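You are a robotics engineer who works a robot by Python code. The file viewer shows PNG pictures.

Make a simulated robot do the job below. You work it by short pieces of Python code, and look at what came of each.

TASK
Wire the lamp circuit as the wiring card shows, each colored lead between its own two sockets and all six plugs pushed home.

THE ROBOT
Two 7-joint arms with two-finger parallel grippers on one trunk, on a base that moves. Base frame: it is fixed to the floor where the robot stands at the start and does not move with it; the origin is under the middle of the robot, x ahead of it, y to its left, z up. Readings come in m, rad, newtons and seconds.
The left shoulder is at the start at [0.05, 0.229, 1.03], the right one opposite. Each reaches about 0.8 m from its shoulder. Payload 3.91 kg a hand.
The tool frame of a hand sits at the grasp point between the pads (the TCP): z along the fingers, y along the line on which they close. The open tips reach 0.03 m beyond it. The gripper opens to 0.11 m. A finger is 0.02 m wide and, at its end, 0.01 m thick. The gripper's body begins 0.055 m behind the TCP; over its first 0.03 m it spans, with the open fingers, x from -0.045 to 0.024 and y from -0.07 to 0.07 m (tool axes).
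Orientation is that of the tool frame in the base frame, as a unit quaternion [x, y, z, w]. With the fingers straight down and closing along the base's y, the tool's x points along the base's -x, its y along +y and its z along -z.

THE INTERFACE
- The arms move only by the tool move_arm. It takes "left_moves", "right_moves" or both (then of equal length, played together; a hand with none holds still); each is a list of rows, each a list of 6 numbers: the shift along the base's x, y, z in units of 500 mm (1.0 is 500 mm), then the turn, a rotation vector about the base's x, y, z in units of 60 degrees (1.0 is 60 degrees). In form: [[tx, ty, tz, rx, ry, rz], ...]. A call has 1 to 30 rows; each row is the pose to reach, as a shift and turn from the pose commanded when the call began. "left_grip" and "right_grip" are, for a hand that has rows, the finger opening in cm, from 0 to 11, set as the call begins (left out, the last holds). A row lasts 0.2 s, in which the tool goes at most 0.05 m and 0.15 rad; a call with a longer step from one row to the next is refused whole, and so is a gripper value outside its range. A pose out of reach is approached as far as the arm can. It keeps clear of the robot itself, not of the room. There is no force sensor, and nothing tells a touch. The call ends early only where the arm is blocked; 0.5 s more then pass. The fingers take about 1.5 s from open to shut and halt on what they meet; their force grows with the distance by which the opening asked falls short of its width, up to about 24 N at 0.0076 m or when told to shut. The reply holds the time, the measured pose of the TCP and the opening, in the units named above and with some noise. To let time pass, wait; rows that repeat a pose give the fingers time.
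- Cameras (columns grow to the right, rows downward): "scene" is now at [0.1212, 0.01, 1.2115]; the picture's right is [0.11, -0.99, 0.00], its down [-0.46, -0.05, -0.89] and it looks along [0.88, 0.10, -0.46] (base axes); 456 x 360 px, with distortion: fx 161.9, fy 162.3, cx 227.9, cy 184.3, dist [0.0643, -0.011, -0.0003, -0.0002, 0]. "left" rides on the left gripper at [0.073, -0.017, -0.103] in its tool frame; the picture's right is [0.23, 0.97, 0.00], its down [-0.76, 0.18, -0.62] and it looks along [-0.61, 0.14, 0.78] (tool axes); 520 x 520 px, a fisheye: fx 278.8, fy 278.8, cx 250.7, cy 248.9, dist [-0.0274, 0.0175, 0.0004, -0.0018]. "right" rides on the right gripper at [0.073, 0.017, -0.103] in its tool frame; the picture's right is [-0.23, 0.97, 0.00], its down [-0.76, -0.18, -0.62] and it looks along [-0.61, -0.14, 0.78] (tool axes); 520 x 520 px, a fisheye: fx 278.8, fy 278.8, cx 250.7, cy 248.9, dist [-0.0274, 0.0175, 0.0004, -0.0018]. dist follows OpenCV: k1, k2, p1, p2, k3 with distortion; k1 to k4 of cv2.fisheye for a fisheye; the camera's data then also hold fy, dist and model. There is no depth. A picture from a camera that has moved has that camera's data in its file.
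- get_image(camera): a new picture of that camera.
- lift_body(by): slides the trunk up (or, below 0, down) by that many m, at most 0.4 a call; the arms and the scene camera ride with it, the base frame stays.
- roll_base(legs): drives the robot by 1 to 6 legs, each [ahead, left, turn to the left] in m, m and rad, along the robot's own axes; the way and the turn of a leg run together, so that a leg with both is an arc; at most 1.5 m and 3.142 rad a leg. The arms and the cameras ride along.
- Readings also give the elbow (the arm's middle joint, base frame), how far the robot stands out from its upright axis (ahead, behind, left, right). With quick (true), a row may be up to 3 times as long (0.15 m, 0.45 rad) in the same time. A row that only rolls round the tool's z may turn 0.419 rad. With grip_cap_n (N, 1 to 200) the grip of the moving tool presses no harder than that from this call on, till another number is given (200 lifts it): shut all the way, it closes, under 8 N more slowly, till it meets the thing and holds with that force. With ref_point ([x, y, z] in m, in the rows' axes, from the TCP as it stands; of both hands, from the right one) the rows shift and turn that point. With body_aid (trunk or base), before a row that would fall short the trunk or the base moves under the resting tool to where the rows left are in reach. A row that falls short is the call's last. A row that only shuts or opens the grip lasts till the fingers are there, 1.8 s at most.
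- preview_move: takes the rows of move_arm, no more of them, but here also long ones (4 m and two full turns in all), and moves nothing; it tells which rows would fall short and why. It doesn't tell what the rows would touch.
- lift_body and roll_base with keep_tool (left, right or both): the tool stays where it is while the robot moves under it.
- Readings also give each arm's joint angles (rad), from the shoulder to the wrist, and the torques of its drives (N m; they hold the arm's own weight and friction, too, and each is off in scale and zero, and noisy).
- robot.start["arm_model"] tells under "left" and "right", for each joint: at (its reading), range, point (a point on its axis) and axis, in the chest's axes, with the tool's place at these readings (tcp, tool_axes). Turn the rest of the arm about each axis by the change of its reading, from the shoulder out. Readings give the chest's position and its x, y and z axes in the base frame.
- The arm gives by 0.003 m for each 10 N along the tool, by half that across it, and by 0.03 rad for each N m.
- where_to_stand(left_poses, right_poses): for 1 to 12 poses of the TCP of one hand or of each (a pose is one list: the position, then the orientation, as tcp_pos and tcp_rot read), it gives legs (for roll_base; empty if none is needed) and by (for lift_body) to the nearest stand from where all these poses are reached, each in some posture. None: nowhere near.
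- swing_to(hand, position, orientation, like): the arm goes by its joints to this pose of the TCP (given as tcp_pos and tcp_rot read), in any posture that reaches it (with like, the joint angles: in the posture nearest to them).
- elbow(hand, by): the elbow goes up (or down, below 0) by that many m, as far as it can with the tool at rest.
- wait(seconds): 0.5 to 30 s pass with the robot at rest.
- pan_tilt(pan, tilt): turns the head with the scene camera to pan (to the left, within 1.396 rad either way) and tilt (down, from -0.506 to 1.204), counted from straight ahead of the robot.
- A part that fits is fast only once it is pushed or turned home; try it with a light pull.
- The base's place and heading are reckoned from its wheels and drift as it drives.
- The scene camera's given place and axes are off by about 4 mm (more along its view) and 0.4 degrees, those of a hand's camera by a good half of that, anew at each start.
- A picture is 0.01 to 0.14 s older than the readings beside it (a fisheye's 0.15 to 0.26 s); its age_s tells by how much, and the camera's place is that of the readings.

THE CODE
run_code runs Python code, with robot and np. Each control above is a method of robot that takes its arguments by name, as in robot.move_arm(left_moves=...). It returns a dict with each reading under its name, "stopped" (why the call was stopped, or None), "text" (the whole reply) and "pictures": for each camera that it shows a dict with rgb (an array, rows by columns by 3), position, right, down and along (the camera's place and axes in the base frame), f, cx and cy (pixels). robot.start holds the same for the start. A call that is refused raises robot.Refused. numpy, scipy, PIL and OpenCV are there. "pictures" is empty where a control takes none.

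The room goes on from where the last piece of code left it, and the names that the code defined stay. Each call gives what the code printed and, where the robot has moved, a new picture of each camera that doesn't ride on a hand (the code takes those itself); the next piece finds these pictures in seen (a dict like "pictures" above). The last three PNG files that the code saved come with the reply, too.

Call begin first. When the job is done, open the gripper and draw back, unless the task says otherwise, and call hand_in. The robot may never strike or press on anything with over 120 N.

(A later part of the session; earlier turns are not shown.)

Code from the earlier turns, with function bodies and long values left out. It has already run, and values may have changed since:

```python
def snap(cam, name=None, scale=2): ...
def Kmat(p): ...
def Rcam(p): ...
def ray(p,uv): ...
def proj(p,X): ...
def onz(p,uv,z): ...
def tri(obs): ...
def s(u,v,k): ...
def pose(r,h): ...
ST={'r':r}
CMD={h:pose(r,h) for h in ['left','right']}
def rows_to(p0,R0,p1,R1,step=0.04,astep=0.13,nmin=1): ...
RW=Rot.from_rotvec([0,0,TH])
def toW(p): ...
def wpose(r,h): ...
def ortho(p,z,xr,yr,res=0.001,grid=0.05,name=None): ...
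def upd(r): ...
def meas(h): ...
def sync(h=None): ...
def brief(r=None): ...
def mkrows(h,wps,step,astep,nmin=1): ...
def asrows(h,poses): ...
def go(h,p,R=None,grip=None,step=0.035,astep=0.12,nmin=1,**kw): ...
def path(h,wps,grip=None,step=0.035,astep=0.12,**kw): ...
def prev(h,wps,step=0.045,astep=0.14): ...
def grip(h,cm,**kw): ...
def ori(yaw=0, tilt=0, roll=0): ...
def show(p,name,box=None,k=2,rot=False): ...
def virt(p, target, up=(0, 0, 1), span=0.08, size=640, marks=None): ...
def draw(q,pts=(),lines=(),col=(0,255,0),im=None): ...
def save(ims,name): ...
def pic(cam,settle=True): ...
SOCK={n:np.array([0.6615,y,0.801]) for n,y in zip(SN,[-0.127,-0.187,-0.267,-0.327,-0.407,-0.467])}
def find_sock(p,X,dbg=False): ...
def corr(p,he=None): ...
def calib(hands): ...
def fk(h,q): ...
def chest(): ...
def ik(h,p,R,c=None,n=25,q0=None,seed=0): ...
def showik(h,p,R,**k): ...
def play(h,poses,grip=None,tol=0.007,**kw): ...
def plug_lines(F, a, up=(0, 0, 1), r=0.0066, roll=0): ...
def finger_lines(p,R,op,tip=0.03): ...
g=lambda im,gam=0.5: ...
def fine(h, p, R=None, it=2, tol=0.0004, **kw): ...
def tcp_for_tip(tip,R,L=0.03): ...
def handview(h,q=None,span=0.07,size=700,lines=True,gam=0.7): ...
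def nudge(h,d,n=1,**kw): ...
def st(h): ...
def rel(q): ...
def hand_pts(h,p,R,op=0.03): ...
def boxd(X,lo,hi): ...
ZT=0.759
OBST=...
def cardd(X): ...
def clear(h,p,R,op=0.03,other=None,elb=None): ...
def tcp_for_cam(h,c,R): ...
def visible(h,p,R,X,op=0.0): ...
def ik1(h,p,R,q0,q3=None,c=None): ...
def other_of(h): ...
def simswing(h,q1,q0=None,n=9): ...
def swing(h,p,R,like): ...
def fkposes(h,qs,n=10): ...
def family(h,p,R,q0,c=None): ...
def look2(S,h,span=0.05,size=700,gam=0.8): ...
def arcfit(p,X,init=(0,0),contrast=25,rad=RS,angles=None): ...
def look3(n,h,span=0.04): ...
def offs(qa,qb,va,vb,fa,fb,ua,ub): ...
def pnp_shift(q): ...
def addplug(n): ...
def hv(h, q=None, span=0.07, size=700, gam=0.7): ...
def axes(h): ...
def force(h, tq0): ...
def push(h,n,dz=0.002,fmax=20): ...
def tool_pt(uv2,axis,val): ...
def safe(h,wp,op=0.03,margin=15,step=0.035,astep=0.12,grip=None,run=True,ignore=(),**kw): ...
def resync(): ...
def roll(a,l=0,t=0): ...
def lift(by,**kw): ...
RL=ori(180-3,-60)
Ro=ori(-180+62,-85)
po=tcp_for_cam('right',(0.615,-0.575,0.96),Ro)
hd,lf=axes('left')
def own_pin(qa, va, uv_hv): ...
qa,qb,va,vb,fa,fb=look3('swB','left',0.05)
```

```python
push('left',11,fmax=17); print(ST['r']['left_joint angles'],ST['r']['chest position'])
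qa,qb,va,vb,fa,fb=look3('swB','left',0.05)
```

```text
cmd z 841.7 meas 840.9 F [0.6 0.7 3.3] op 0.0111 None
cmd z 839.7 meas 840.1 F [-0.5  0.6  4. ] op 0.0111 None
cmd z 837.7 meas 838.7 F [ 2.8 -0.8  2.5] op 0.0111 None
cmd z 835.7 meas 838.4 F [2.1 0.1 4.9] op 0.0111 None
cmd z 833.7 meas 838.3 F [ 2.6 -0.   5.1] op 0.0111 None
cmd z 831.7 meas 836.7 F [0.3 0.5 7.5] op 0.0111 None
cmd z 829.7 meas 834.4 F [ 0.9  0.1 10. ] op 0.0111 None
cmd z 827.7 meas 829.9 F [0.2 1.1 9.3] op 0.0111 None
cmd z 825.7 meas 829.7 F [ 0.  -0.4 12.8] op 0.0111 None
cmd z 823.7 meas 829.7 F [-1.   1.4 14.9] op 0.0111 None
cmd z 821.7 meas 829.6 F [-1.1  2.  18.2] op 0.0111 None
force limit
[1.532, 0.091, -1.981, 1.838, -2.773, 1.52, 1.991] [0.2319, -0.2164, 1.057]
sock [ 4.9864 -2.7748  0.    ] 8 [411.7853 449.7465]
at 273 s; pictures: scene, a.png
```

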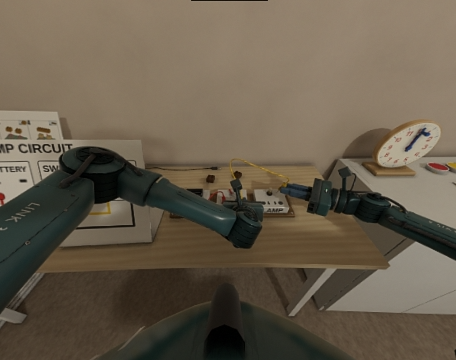

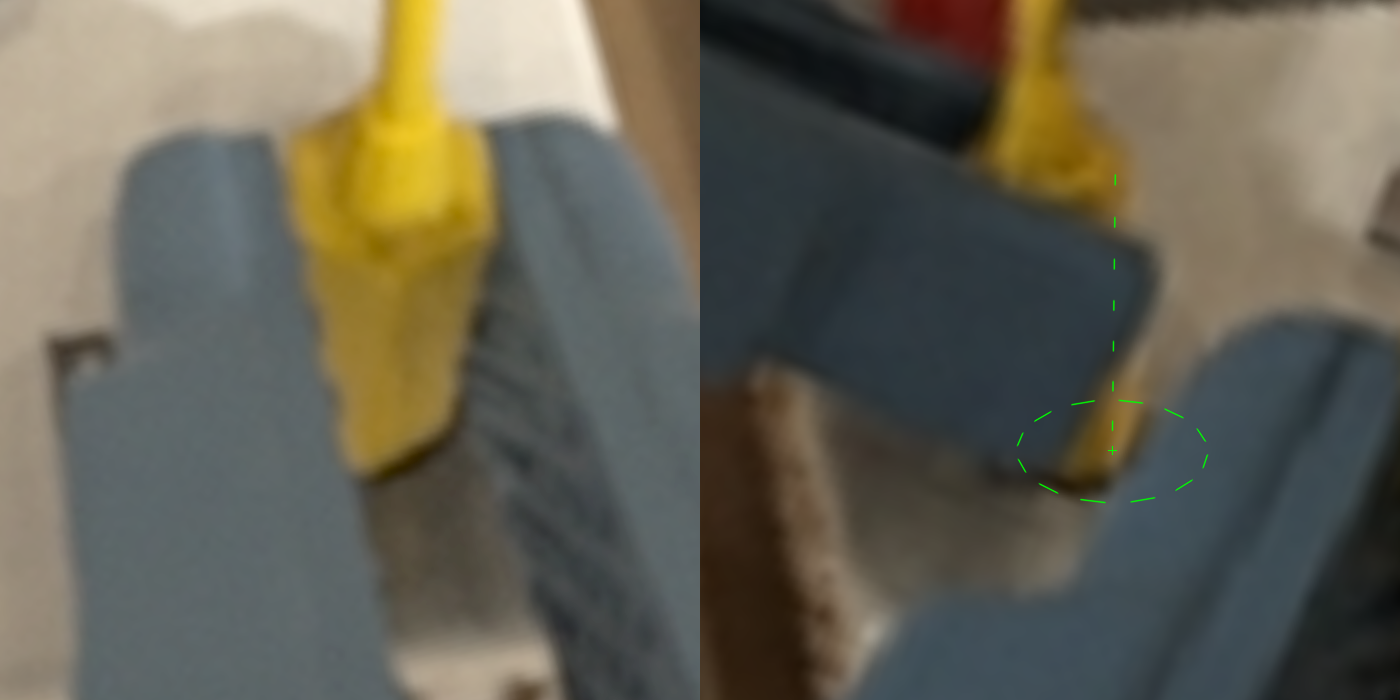

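```python
nudge('left',[0,0,0.008],3,tol=0.03)
grip('left',2.4); st('left')
nudge('left',-0.05*hd+[0,0,0.025],5); st('left')
addplug('swB')
Ro=ori(180-55,-80); po=tcp_for_cam('left',(0.525,-0.195,0.96),Ro)
safe('left',[((0.56,-0.30,0.93),ori(180-25,-55)),(po,Ro)],op=0.05,grip=5)
brief()
ql=corr(pic('left')); show(ql,'b.png')
print(proj(ql,SOCK['lA'])*2)
```

```text
left meas [ 635.  -324.6  829.2] err [ 0.5  0.6 -0.5] [-0.003  0.     0.001] op 0.0243 tq [12.88, 0.24, 6.07, -0.35, -0.75, 0.41, -0.43]
left meas [ 583.8 -323.7  854.7] err [-0.7 -1.   0. ] [-0.003  0.     0.001] op 0.0243 tq [11.66, 0.75, 5.9, -0.76, -0.7, 0.63, -0.45]
left left hand would fall short: row 5, 6, 7, 8 (row 5: joint 5 at its end (1 is at the shoulder); short by 0.006 m and 0.052 rad; another posture of the arm reaches the last pose; with body_aid the robot looks for a place from which the rows are in reach) {'red': 20, 'plug swA': 42, 'plug swB': 47, 'mods': 55}
NOT RUN
left p [ 0.5838 -0.3237  0.8547] z [ 0.8648 -0.0457 -0.5   ] x [ 0.4995 -0.0232  0.866 ] op 0.0243 elb [ 0.5073 -0.0576  1.0699] q [1.641, 0.052, -1.998, 2.014, -2.649, 1.642, 2.103] err [-0.7 -1.   0. ] [-0.003  0.     0.001]
right p [ 0.6461 -0.481   0.877 ] z [ 0.469   0.8787 -0.089 ] x [0.0403 0.0794 0.996 ] op 0.0127 elb [ 0.295  -0.7855  0.9543] q [0.674, 1.148, -0.983, 1.772, -0.244, 0.529, -1.777] err [ 0.9  1.  -1.3] [-0.002 -0.001 -0.001]
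chest [ 0.1487 -0.282   1.0585] t 275.7 stopped None
[688.1292 384.9908]
at 276 s; pictures: scene, b.png
```

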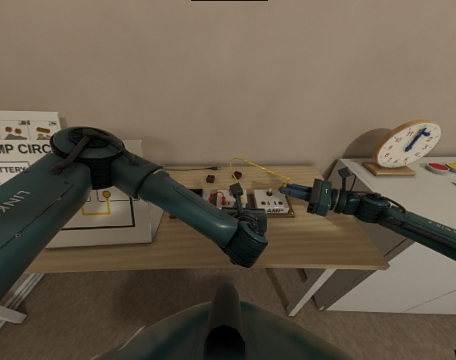

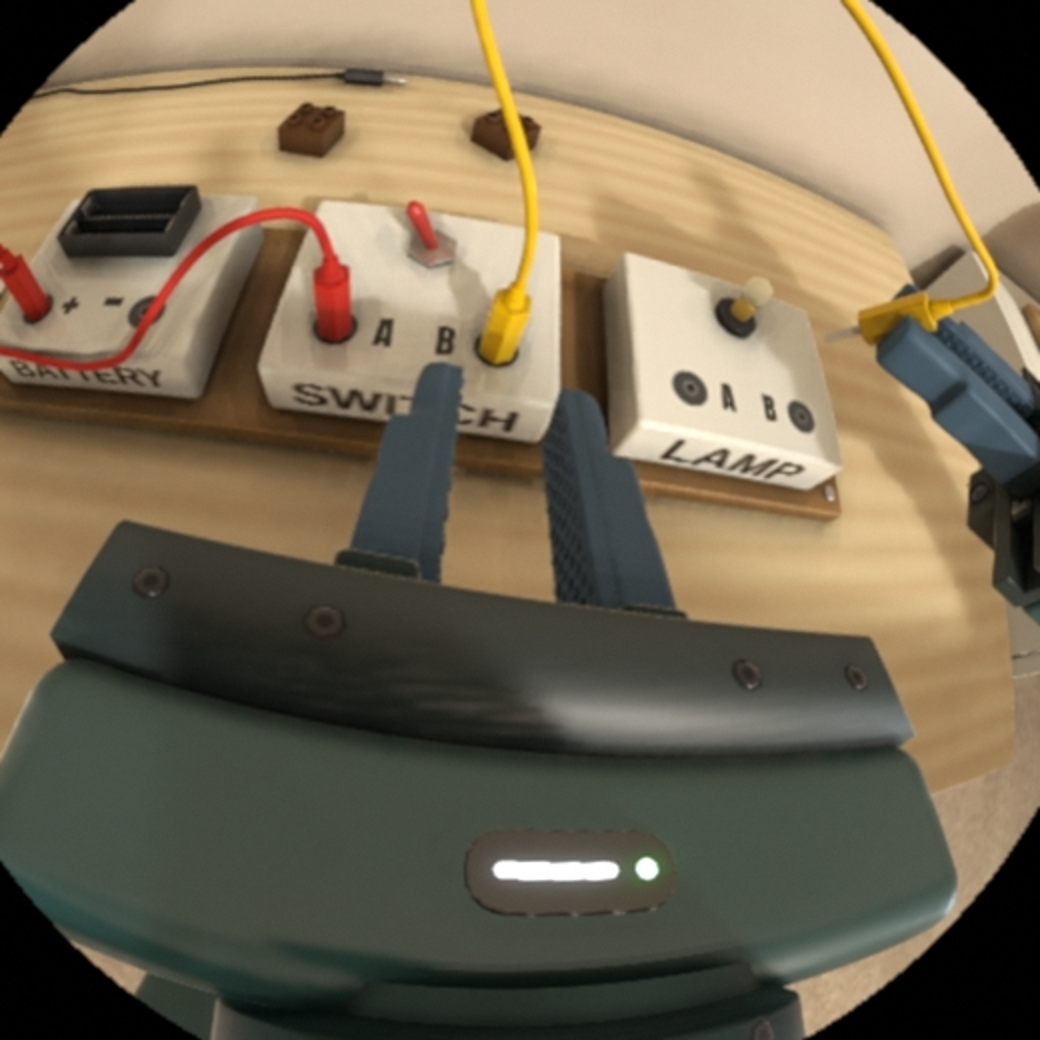

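```python
RR=ori(-180+50,-60); pA=tcp_for_tip(SOCK['lA']+[0,0,0.015],RR)
for hdg,tl,c in [(-12,-62,(0.51,-0.26,0.965)),(-15,-70,(0.50,-0.26,0.95)),(-55,-75,(0.525,-0.195,0.97)),(-60,-80,(0.53,-0.19,0.96))]:
    Ro=ori(180+hdg,tl); po=tcp_for_cam('left',c,Ro)
    print(hdg,tl,clear('left',po,Ro,0.02,(pA,RR,0.03)),visible('left',po,Ro,SOCK['lA']))
    print('  ',prev('left',[((0.56,-0.30,0.90),RL),(po,Ro)])[:110])
    print('  ',prev('left',[((0.56,-0.28,0.97),ori(180-10,-40)),((0.56,-0.25,0.99),ori(180+hdg,-40)),(po+[0,0,0.05],Ro),(po,Ro)])[:110])
print(prev('right',[(tcp_for_tip(SOCK['lA']+[0,-0.03,0.09],RR),RR),(pA,RR)]))
```

```text
-12 -62 {'red': 31, 'plug swA': 57, 'mods': 57, 'plug swB': 64} (array([354., 162.]), np.float64(0.265))
   every row is in reach
   every row is in reach
-15 -70 {'red': 30, 'mods': 51, 'plug swA': 54, 'plug swB': 61} (array([338., 171.]), np.float64(0.262))
   every row is in reach
   every row is in reach
-55 -75 {'red': 37, 'plug swA': 63, 'plug swB': 72, 'mods': 75} (array([239., 152.]), np.float64(0.301))
   left hand would fall short: row 5, 6, 7, 8, 9 (row 5: joint 5 at its end (1 is at the shoulder); short by 0.00
   every row is in reach
-60 -80 {'red': 30, 'mods': 62, 'plug swA': 63, 'plug swB': 68} (array([222., 165.]), np.float64(0.297))
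   left hand would fall short: row 6, 7, 8, 9, 10 (row 6: joint 5 at its end (1 is at the shoulder); short by 0.0
   every row is in reach
every row is in reach
at 276 s; pictures: scene
```

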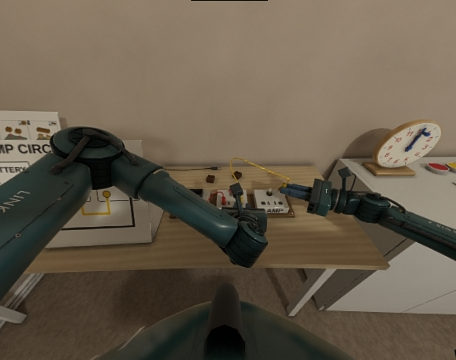

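```python
Ro=ori(180-15,-70); po=tcp_for_cam('left',(0.505,-0.27,0.945),Ro)
safe('left',[((0.56,-0.30,0.89),RL),(po,Ro)],op=0.02,grip=1)
safe('right',[(tcp_for_tip(SOCK['lA']+[0,-0.03,0.09],RR),RR),(tcp_for_tip(SOCK['lA']+[0,0,0.045],RR),RR)],op=0.014,step=0.012,astep=0.08,margin=10)
brief()
qa,qb,va,vb,fa,fb=look3('lA','right',0.06)
show(qa,'b.png'); show(qb,'c.png')
```

```text
left every row is in reach {'red': 32, 'mods': 44, 'plug swB': 46, 'plug swA': 52}
right every row is in reach {'bulb': 26, 'mods': 37, 'plug swB': 61, 'board': 68}
left p [ 0.5702 -0.3035  0.8413] z [ 0.9065 -0.2465 -0.3428] x [ 0.3312 -0.0883  0.9394] op 0.0099 elb [ 0.4988 -0.0882  1.1351] q [1.861, -0.073, -2.379, 2.15, -2.869, 1.538, 2.475] err [0.2 1.5 0.1] [-0.001  0.001 -0.003]
right p [ 0.6443 -0.428   0.8627] z [ 0.5561  0.6645 -0.4993] x [0.3217 0.3818 0.8664] op 0.0127 elb [ 0.3647 -0.7714  1.0588] q [1.613, 1.08, -1.972, 2.025, -2.124, 0.208, 0.449] err [ 1.  -2.3  0. ] [0.002 0.001 0.   ]
chest [ 0.1484 -0.2824  1.0604] t 280.6 stopped None
sock [ 0.4161 -1.6816  0.    ] 41 [367.83   385.8076]
sock [ 0.0218 -1.1865  0.    ] 90 [357.8027 417.5363]
at 281 s; pictures: scene, a.png, b.png, c.png
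```

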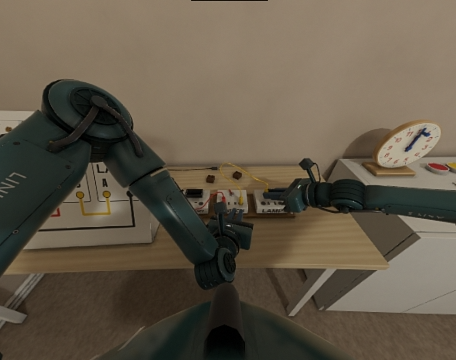

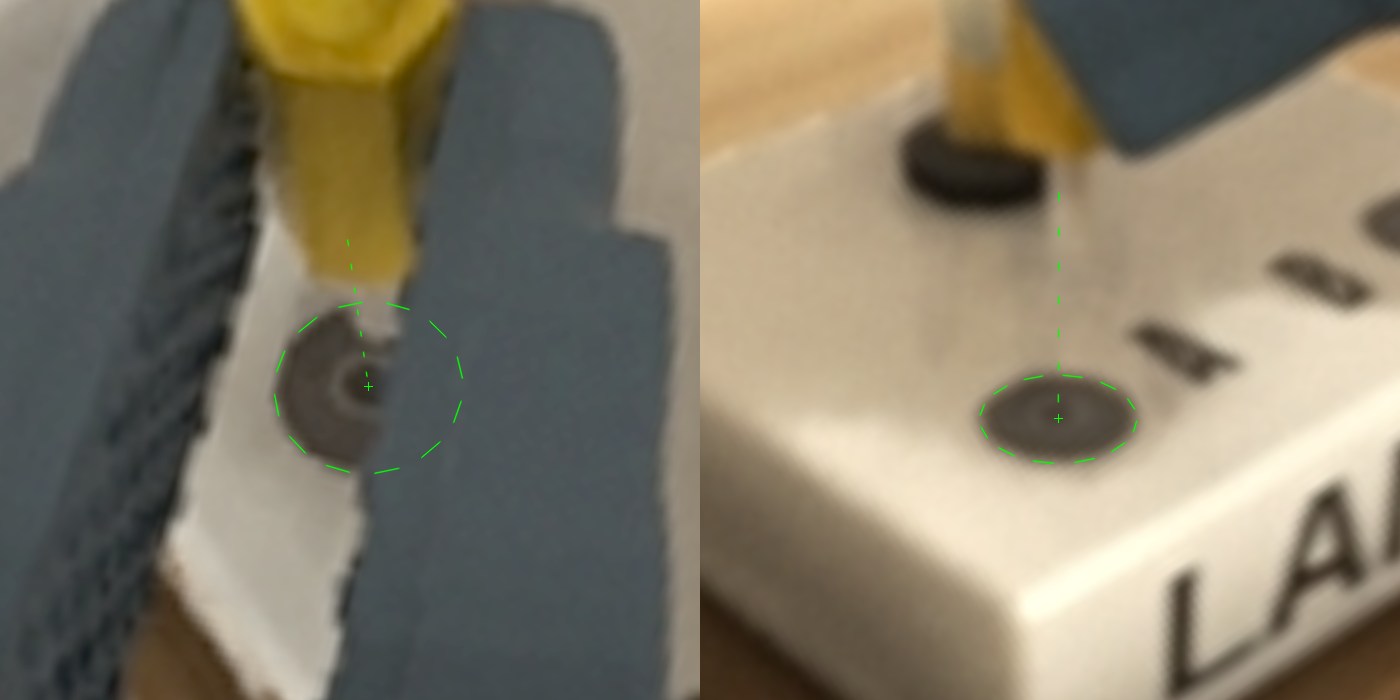

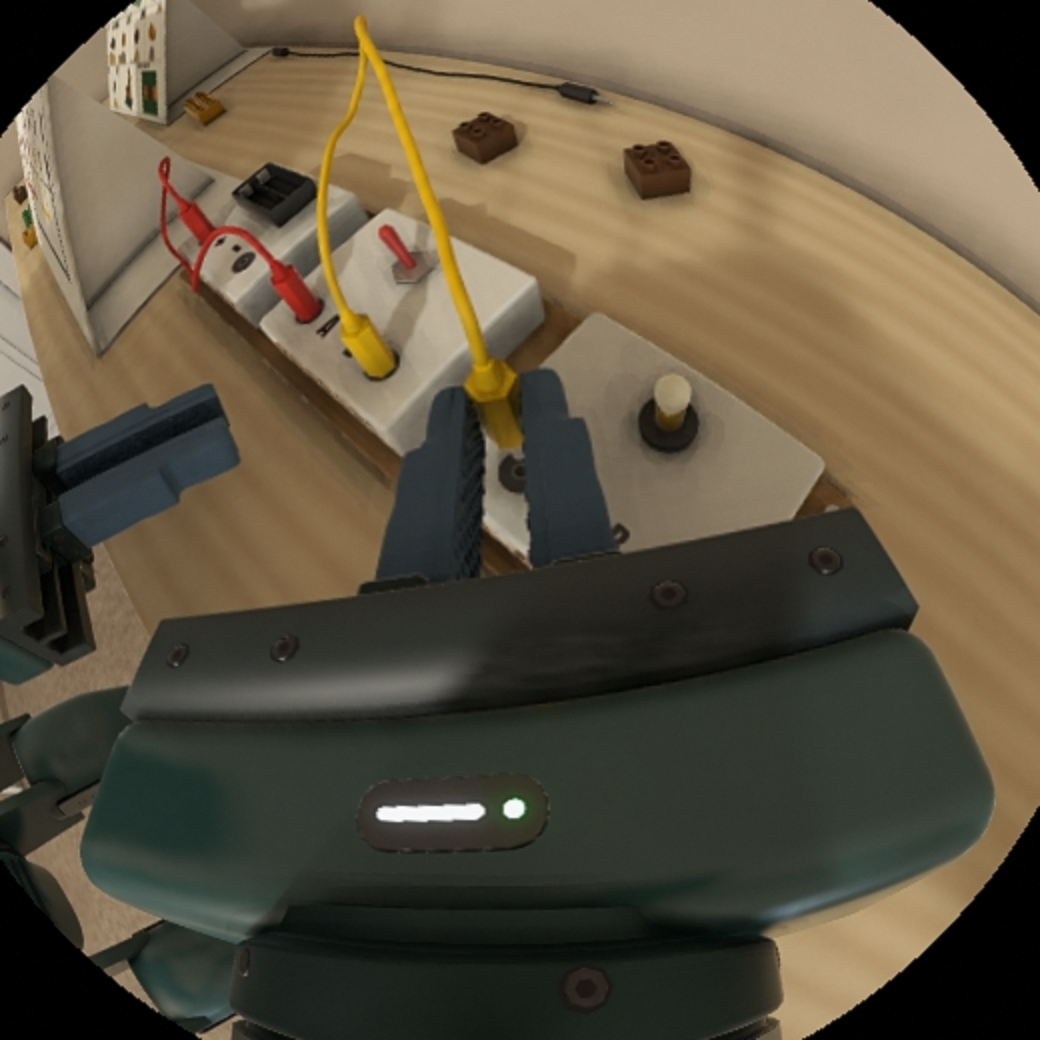

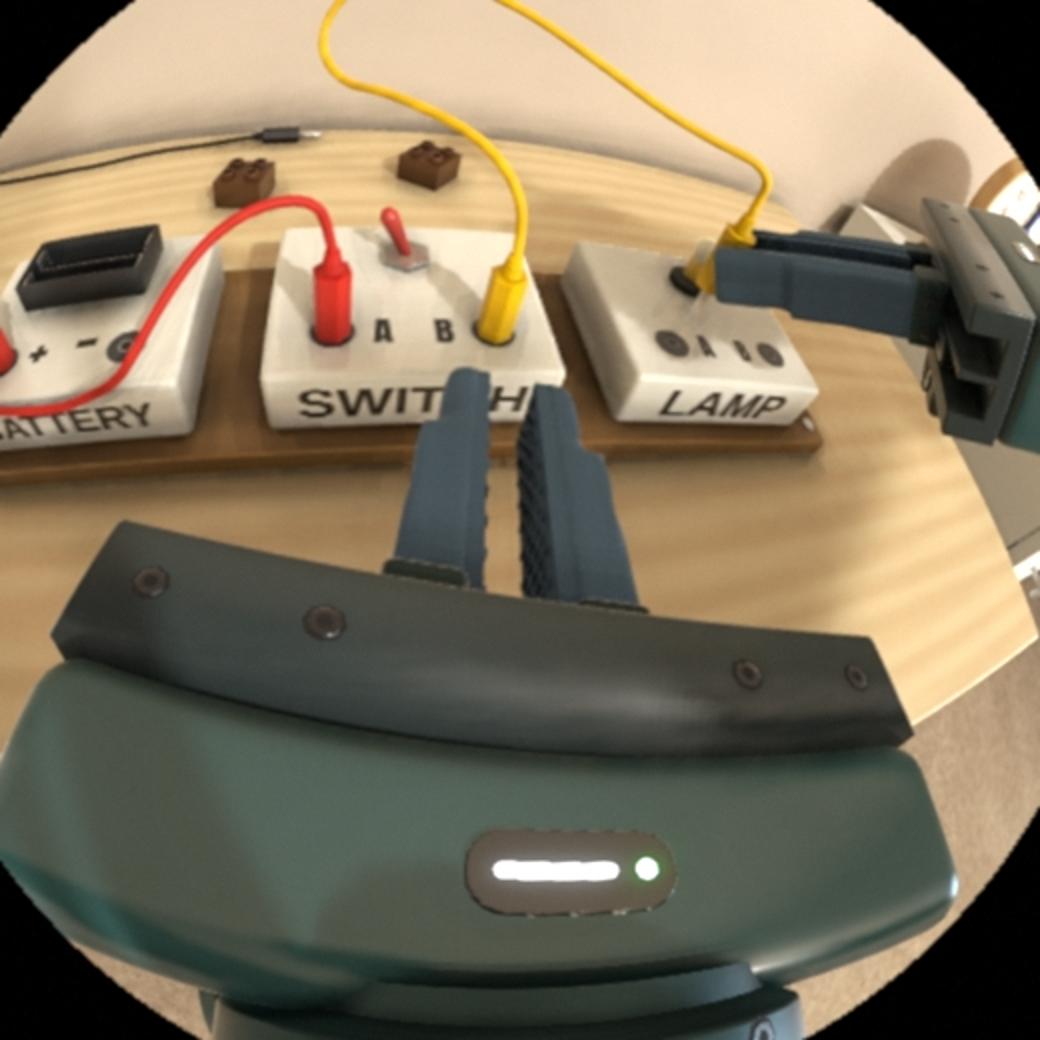

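```python
upd(robot.elbow(hand='right',by=-0.10)); st('right'); print(ST['r']['right_joint angles'],RW.inv().apply(ST['r']['right_elbow']))
hd,lf=axes('right')
nudge('right',0.0016*lf+0.0016*hd+[0,0,-0.008],4); st('right')
qa,qb,va,vb,fa,fb=look3('lA','right',0.04)
```

```text
right meas [ 644.  -428.   862.6] err [ 0.7 -2.3 -0.1] [-0.001  0.003 -0.001] op 0.0127 tq [9.2, 3.69, 6.79, 1.53, -0.01, -1.08, 0.05]
[0.857, 1.059, -1.061, 2.026, -1.927, 0.55, 0.009] [ 0.3336 -0.7692  0.9546]
right meas [ 643.3 -424.5  852.9] err [ 0.2 -1.1 -1.8] [ 0.001  0.002 -0.   ] op 0.0127 tq [8.75, 3.75, 6.88, 2.13, -0.03, -0.92, 0.05]
sock [-1.0705 -0.5003  0.    ] 34 [344.0171 403.0089]
sock [ 0.1582 -1.2105  0.    ] 87 [360.9153 450.6089]
at 284 s; pictures: scene, a.png
```

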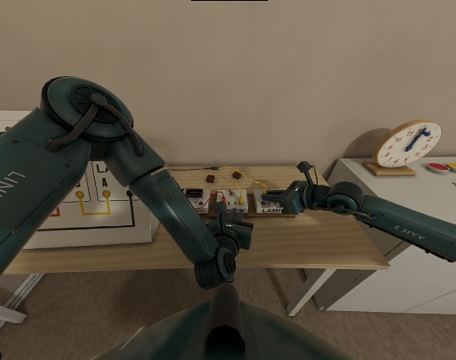

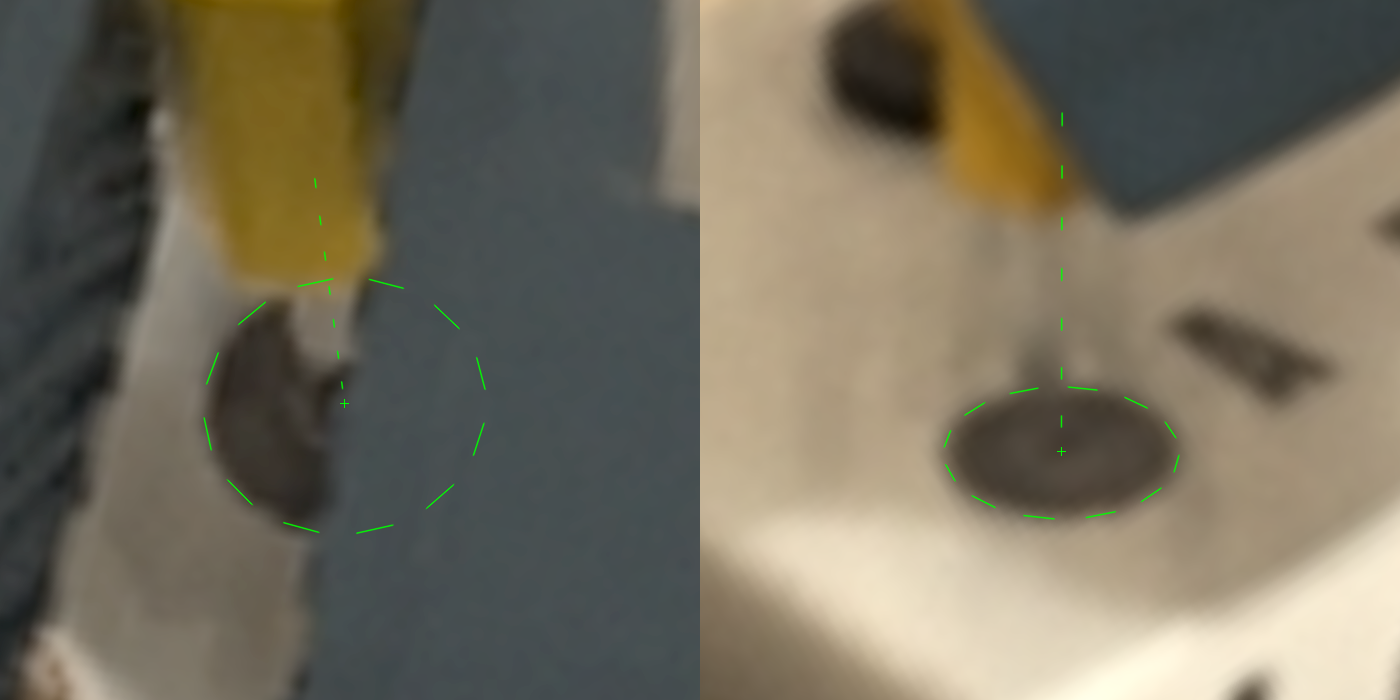

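```python
nudge('right',-0.0007*lf-0.001*hd+[0,0,-0.003],3); st('right')
qa,qb,va,vb,fa,fb=look3('lA','right',0.04)
```

```text
right meas [ 643.6 -425.2  852.5] err [ 0.6 -0.6  0.8] [ 0.001  0.002 -0.   ] op 0.0127 tq [8.56, 3.57, 6.79, 1.71, 0.1, -1.05, -0.03]
sock [-0.9954 -0.8777  0.    ] 35 [348.8865 407.4255]
sock [ 0.2274 -1.309   0.    ] 85 [361.3076 449.6721]
at 286 s; pictures: scene, a.png
```

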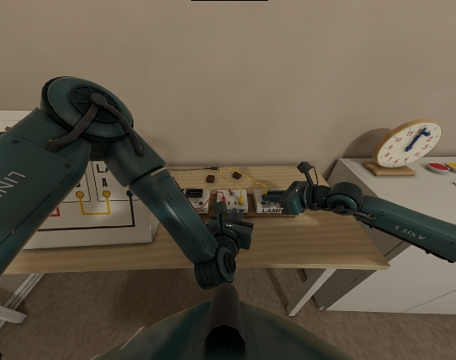

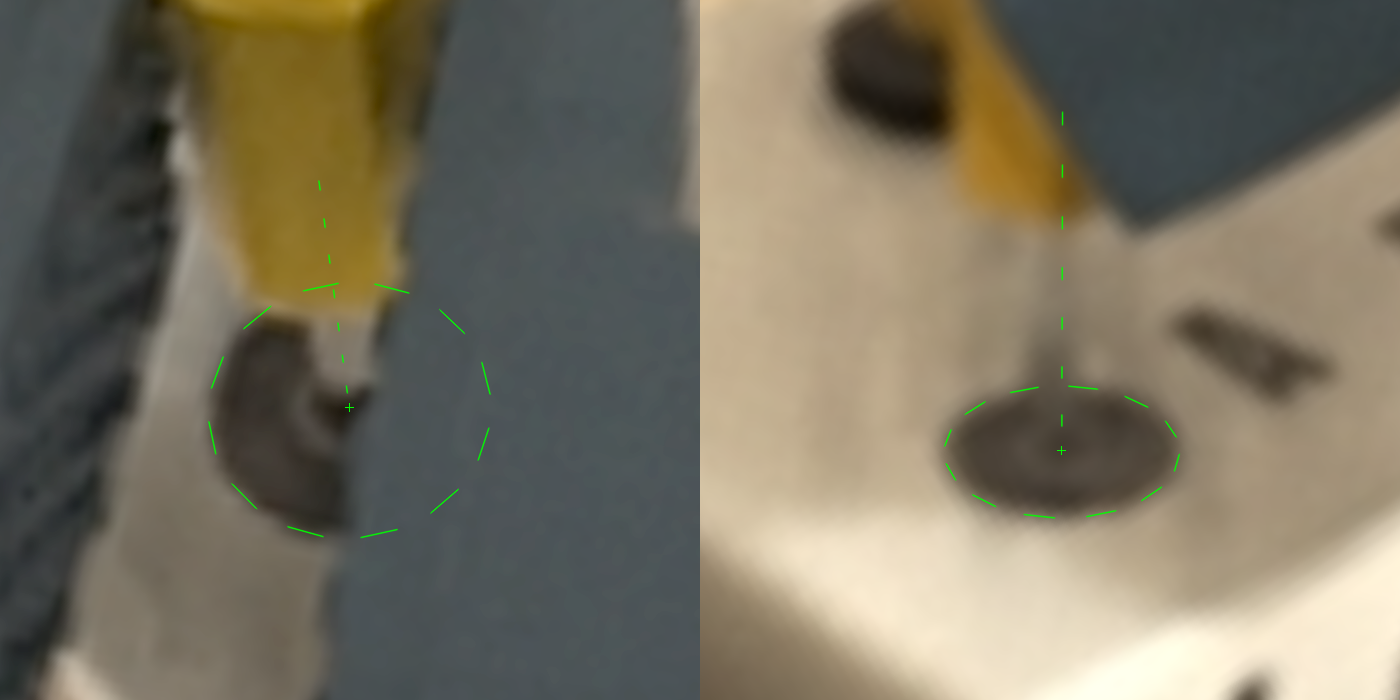

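```python
nudge('right',-0.0003*hd+[0,0,-0.002],2); upd(robot.wait(seconds=0.5))
TQ0=np.array(ST['r']['right_joint torques'])
push('right',4,fmax=7)
qa,qb,va,vb,fa,fb=look3('lA','right',0.05)
```

```text
cmd z 847.7 meas 846.2 F [-0.9 -0.8  0.8] op 0.0127 None
cmd z 845.7 meas 844.9 F [-0.6 -1.   0.9] op 0.0127 None
cmd z 843.7 meas 843.3 F [-0.6 -2.1  1.1] op 0.0127 None
cmd z 841.7 meas 842.8 F [-0.9 -3.2  2.6] op 0.0127 None
sock [ 0.1432 -0.4308  0.    ] 27 [358.2935 384.4096]
sock [ 0.2077 -1.2363  0.    ] 87 [358.4882 430.0489]
at 290 s; pictures: scene, a.png
```

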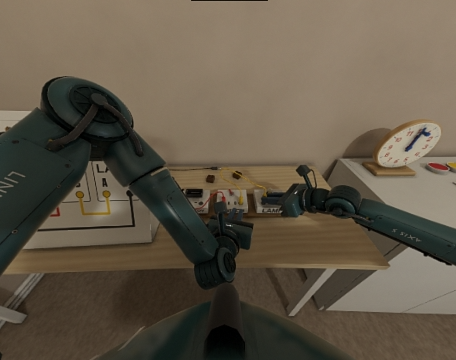

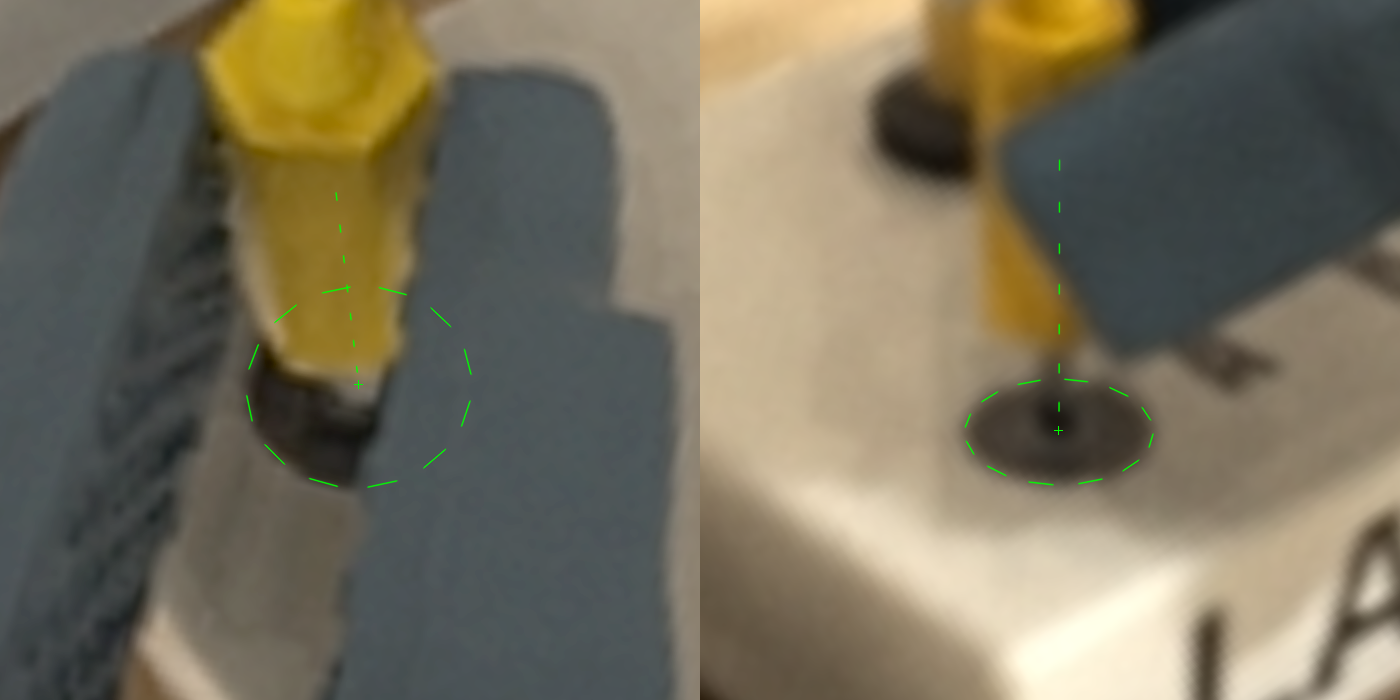

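```python
push('right',12,fmax=17); print(ST['r']['right_joint angles'],RW.inv().apply(ST['r']['right_elbow']))
qa,qb,va,vb,fa,fb=look3('lA','right',0.05)
```

```text
cmd z 839.7 meas 841.5 F [-3.2 -4.2  4.1] op 0.0127 None
cmd z 837.7 meas 836.2 F [-1.1 -0.7  1.9] op 0.0127 None
cmd z 835.7 meas 835.5 F [-0.3 -0.2  2.9] op 0.0127 None
cmd z 833.7 meas 835.7 F [-0.8 -0.6  4.9] op 0.0127 None
cmd z 831.7 meas 833.5 F [-0.3 -0.1  6.4] op 0.0127 None
cmd z 829.7 meas 833.8 F [-1.1 -0.8  7.9] op 0.0127 None
cmd z 827.7 meas 829.0 F [-1.8 -2.4  7.4] op 0.0127 None
cmd z 825.7 meas 828.6 F [-1.8 -1.3  6.9] op 0.0127 None
cmd z 823.7 meas 828.4 F [0.5 0.5 9.6] op 0.0127 None
cmd z 821.7 meas 828.2 F [-3.3 -1.2 13.8] op 0.0127 None
cmd z 819.7 meas 828.1 F [-4.3 -3.5 15.8] op 0.0127 None
cmd z 817.7 meas 828.4 F [-5.2 -4.1 20.2] op 0.0127 None
force limit
[0.778, 1.035, -1.084, 1.979, -1.979, 0.447, -0.031] [ 0.3252 -0.7676  0.9397]
at 298 s; pictures: scene, a.png
```

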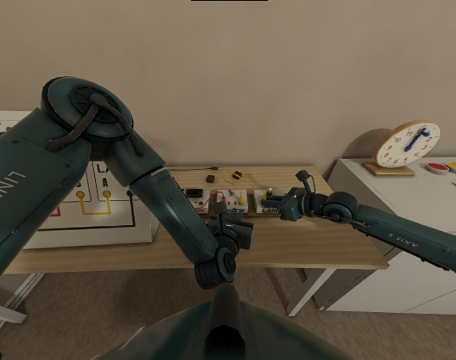

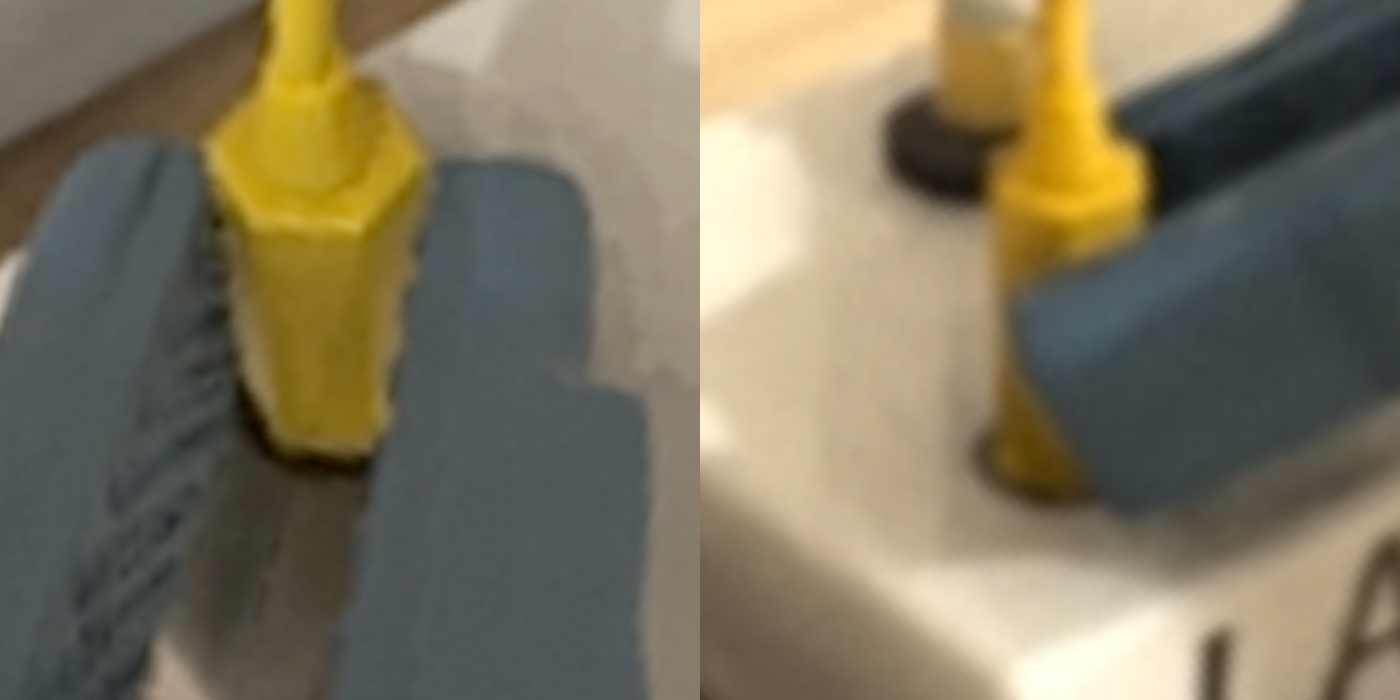

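```python
nudge('right',[0,0,0.010],3,tol=0.03)
grip('right',2.2); nudge('right',np.array([0,0,0.005])+0.001*hd,2)
grip('right',0); upd(robot.wait(seconds=0.5)); TQ0=np.array(ST['r']['right_joint torques']); st('right')
z0=CMD['right'][0][2]
qb=corr(pic('left')); i0=virt(qb,SOCK['lA']+[0,0,0.012],span=0.05,size=460)['rgb']
push('right',6,fmax=16)
qb=corr(pic('left')); i1=virt(qb,SOCK['lA']+[0,0,0.012],span=0.05,size=460)['rgb']
nudge('right',[0,0,z0-CMD['right'][0][2]-0.001],3,tol=0.03)
grip('right',2.4); nudge('right',-0.05*hd+[0,0,0.03],5); addplug('lA')
qb=corr(pic('left')); i2=virt(qb,SOCK['lA']+[0,0,0.012],span=0.05,size=460)['rgb']
save([i0,i1,i2],'a.png'); show(qb,'b.png'); show(corr(pic('right',False)),'c.png')
```

```text
right meas [ 644.5 -423.2  832.1] err [ 1.   0.9 -0.6] [-0.004  0.003 -0.003] op 0.0127 tq [8.94, 4.22, 6.9, 2.06, 0.04, -0.99, -0.01]
cmd z 830.7 meas 832.0 F [ 1.5 -0.3  3. ] op 0.0127 None
cmd z 828.7 meas 831.9 F [ 1.1 -0.4  5.7] op 0.0127 None
cmd z 826.7 meas 831.7 F [ 0.5 -0.   8. ] op 0.0127 None
cmd z 824.7 meas 831.6 F [ 2.3  1.9 10.6] op 0.0127 None
cmd z 822.7 meas 831.5 F [-3.3 -1.2 15.6] op 0.0127 None
cmd z 820.7 meas 831.4 F [-2.8 -2.3 17.5] op 0.0127 None
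force limit
at 309 s; pictures: scene, a.png, b.png, c.png
```

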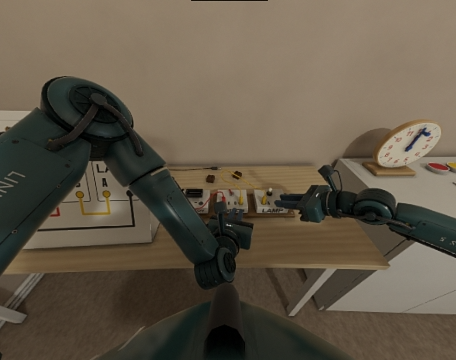

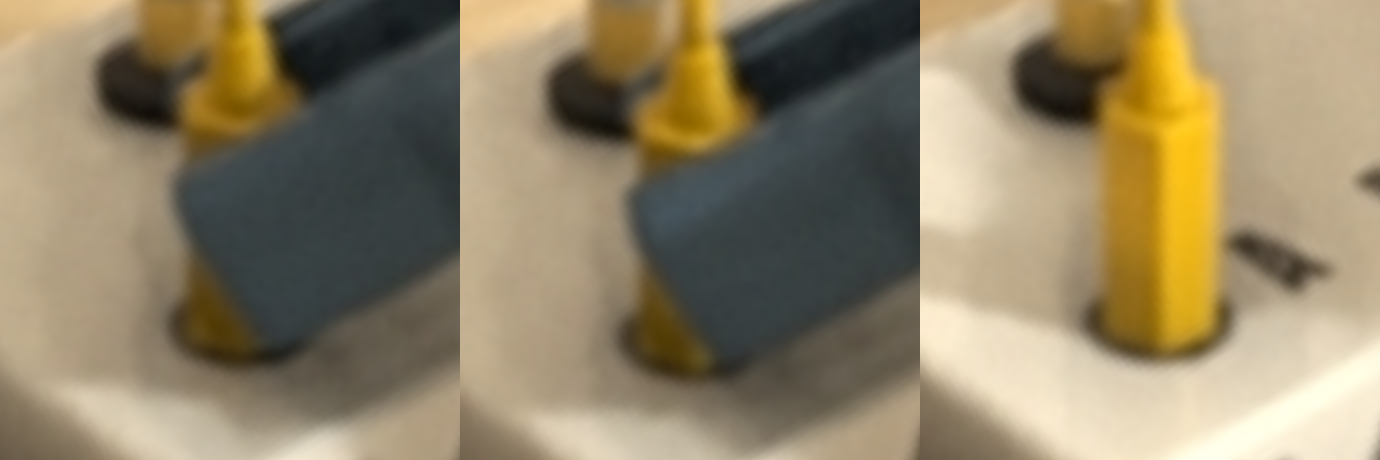

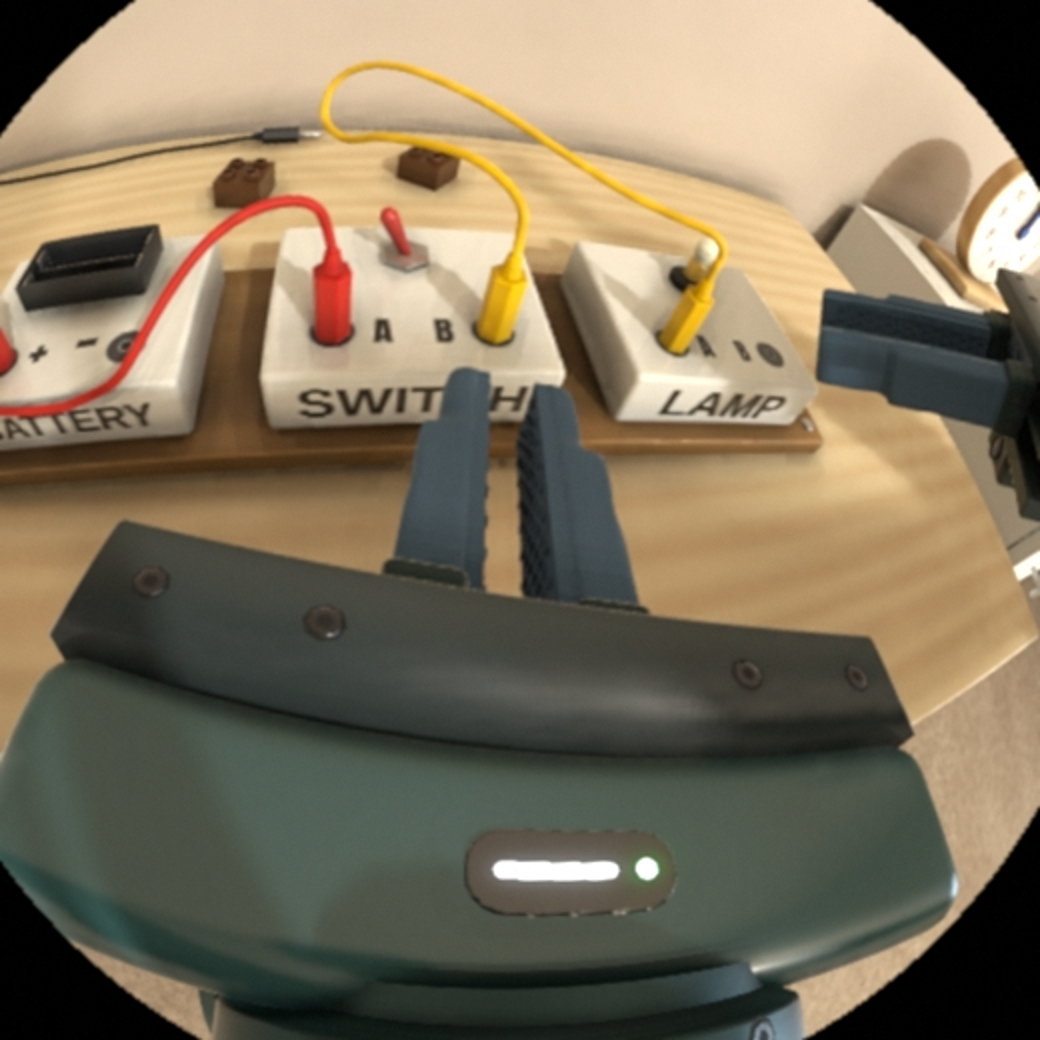

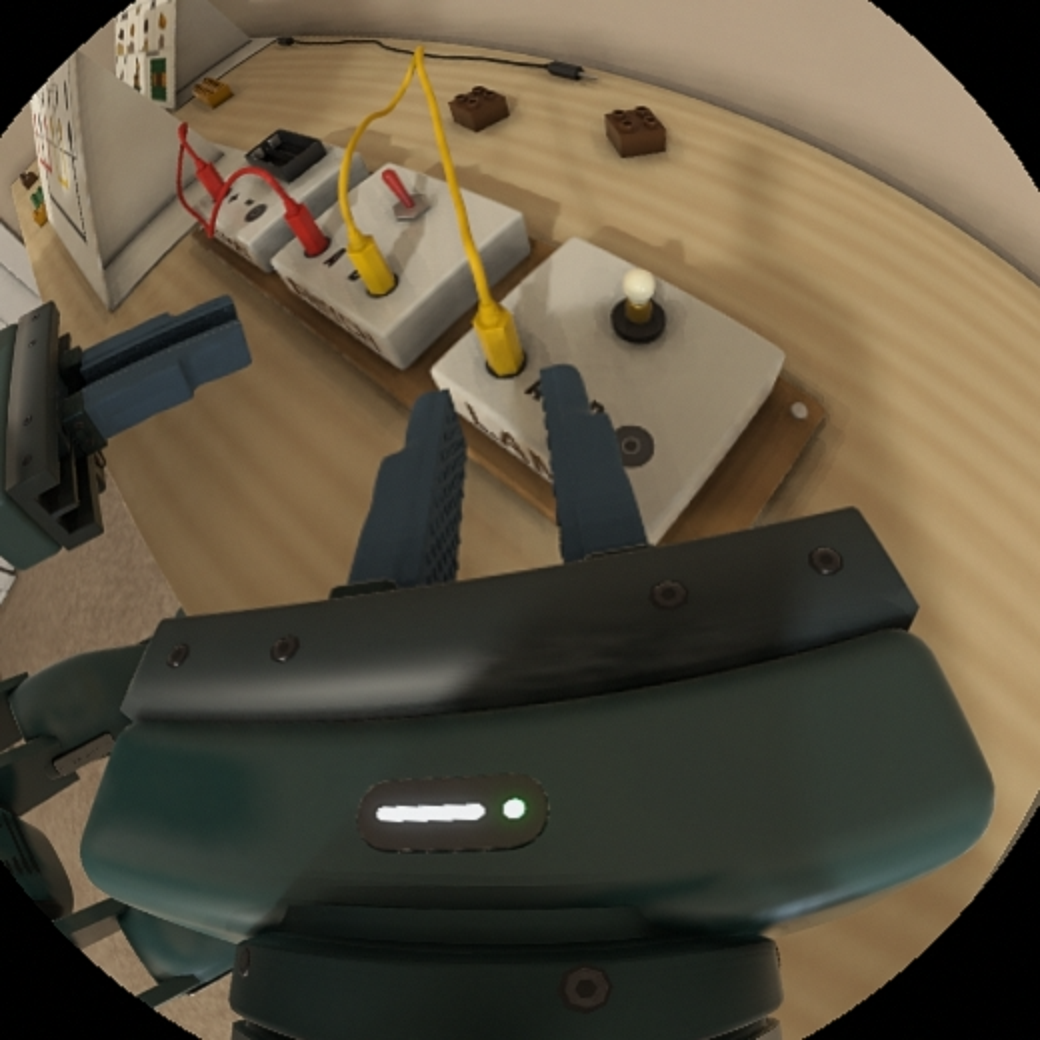

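```python
OBST['wall']=((0.975,-2,0),(2,2,3)); OBST['table']=((0.468,-0.712,0.72),(0.957,1.0,ZT))
ql=corr(pic('left')); qr=corr(pic('right',False))
print('yellow top',tri([(ql,s(350,72,2)),(qr,s(418,48,2))]))
OBST['yellow']=((0.65,-0.41,0.7),(0.735,-0.26,0.94))
def hand_pts(h,p,R,op=0.03):
    S=[]
    for sg in (1,-1):
        for z in np.arange(-0.05,0.026,0.0125):
            for x in(-0.005,0.005): S.append((x,sg*(op/2+(0.005 if z>0.005 else 0.008)),z,0.006 if z>0.005 else 0.009))
    for y in np.linspace(-0.053,0.053,9):
        for x in(-0.035,-0.012,0.014):
            for z in(-0.065,-0.085,-0.105,-0.12): S.append((x,y,z,0.011))
    for z in(-0.14,-0.17,-0.2): S.append((0,0,z,0.05))
    cy=-0.017 if h=='left' else 0.017
    S+=[(0.082,cy,-0.114,0.028),(0.06,cy,-0.15,0.015)]
    S=np.array(S); return p+R.apply(S[:,:3]),S[:,3]
safe('left',[((0.55,-0.27,0.93),ori(180-5,-55)),((0.55,-0.16,1.05),ori(180,-55)),((0.54,-0.02,1.15),ori(180-10,-50))],op=0.02)
RB=ori(-180+50,-35)
safe('right',[((0.63,-0.50,1.0),ori(-130,-50)),((0.72,-0.45,1.04),RB)],op=0.04,grip=4.0)
brief()
tipB=np.array([0.932,-0.213,0.7665])
print(clear('right',tcp_for_tip(tipB,RB),RB,0.04))
for c in [(0.258,-0.18,1.06),(0.258,-0.13,1.06),(0.258,-0.18,1.10)]:
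    q,e,m=ik1('right',tcp_for_tip(tipB,RB),RB,ST['r']['right_joint angles'],-1.9,c); print(c,q.round(2),e,m)
```

```text
yellow top (array([ 0.7602, -0.2661,  0.8691]), [array([-0. , -0.1]), array([0. , 0.1])])
left every row is in reach {'red': 31, 'yellow': 50, 'plug swA': 54, 'mods': 58}
right every row is in reach {'yellow': 40, 'plug lA': 43, 'mods': 53, 'bulb': 54}
left p [ 0.5413 -0.0202  1.1492] z [ 0.7546 -0.1377 -0.6415] x [ 0.6312 -0.1147  0.7671] op 0.0099 elb [0.2567 0.2387 1.1489] q [2.635, 1.283, -1.847, 2.257, -1.501, 1.358, 0.838] err [ 1.3 -0.2 -0.8] [-0.001 -0.002 -0.006]
right p [ 0.7213 -0.4477  1.0377] z [ 0.3639  0.4381 -0.822 ] x [0.5241 0.6332 0.5695] op 0.0399 elb [ 0.4478 -0.6979  1.0542] q [1.504, 0.705, -1.025, 1.501, -1.599, 1.466, -0.106] err [ 1.3  2.3 -2.3] [-0.004  0.003  0.006]
chest [ 0.1492 -0.2824  1.0577] t 315.1 stopped None
{'table': 3, 'wall': 12, 'brick1': 21, 'brick2': 29}
(0.258, -0.18, 1.06) [ 1.51  0.26 -1.9   0.93 -1.21  0.67 -0.33] 8.302533443023361e-15 0.6602649378359685
(0.258, -0.13, 1.06) [ 1.52  0.37 -1.9   0.99 -1.16  0.68 -0.43] 1.5077119303867995e-14 0.6656300000000002
(0.258, -0.18, 1.1) [ 1.43  0.22 -1.9   0.85 -1.19  0.63 -0.4 ] 9.029005698801682e-14 0.624264526506094
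at 315 s; pictures: scene
```

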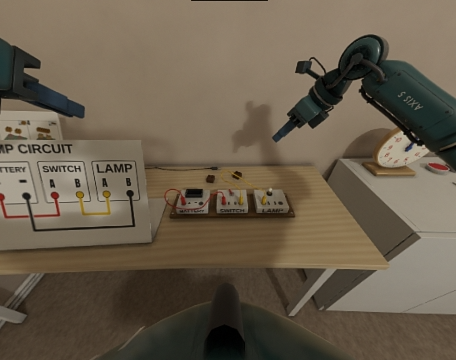

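```python
OBST['yellow']=((0.65,-0.41,0.7),(0.775,-0.25,0.90))
roll(0.10,0.08); brief()
safe('right',[(tcp_for_tip(tipB+[-0.025,-0.02,0.14],RB),RB),(tcp_for_tip(tipB+[-0.02,-0.015,0.05],RB),RB)],op=0.04,step=0.025)
brief()
q=corr(pic('right')); show(q,'a.png'); ql=corr(pic('left',False)); show(ql,'c.png')
ortho(q,0.765,(0.88,0.99),(-0.29,-0.14),0.00015,0.01,'b.png');
```

```text
roll None [0.3023, -0.1104, 0.341]
left p [0.6396 0.0606 1.148 ] z [ 0.7553 -0.1343 -0.6415] x [ 0.6317 -0.112   0.7671] op 0.0099 elb [0.3506 0.317  1.1514] q [2.635, 1.285, -1.847, 2.257, -1.501, 1.358, 0.836] err [ 0.3  0.2 -1.1] [0. 0. 0.]
right p [ 0.8208 -0.3663  1.0378] z [ 0.3666  0.4404 -0.8196] x [0.5224 0.6315 0.573 ] op 0.0399 elb [ 0.5476 -0.6204  1.0534] q [1.503, 0.709, -1.025, 1.506, -1.6, 1.461, -0.103] err [-0.5 -0.3 -0.8] [0. 0. 0.]
chest [ 0.249  -0.2045  1.059 ] t 317.2 stopped None
right every row is in reach {'yellow': 18, 'wall': 32, 'brick1': 34, 'table': 53}
left p [0.6397 0.0607 1.148 ] z [ 0.7553 -0.1343 -0.6415] x [ 0.6317 -0.112   0.7671] op 0.0099 elb [0.3506 0.317  1.1514] q [2.635, 1.285, -1.847, 2.257, -1.501, 1.358, 0.836] err [ 0.3  0.3 -1.1] [0. 0. 0.]
right p [ 0.9    -0.2423  0.8404] z [ 0.3672  0.437  -0.8211] x [0.5285 0.6283 0.5708] op 0.0399 elb [ 0.59   -0.506   0.9749] q [1.274, 0.305, -1.21, 1.075, -1.84, 1.065, -0.188] err [-0.9 -1.1 -0.7] [-0.002  0.002 -0.001]
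chest [ 0.2491 -0.2046  1.059 ] t 320.6 stopped None
at 321 s; pictures: scene, a.png, c.png, b.png
```

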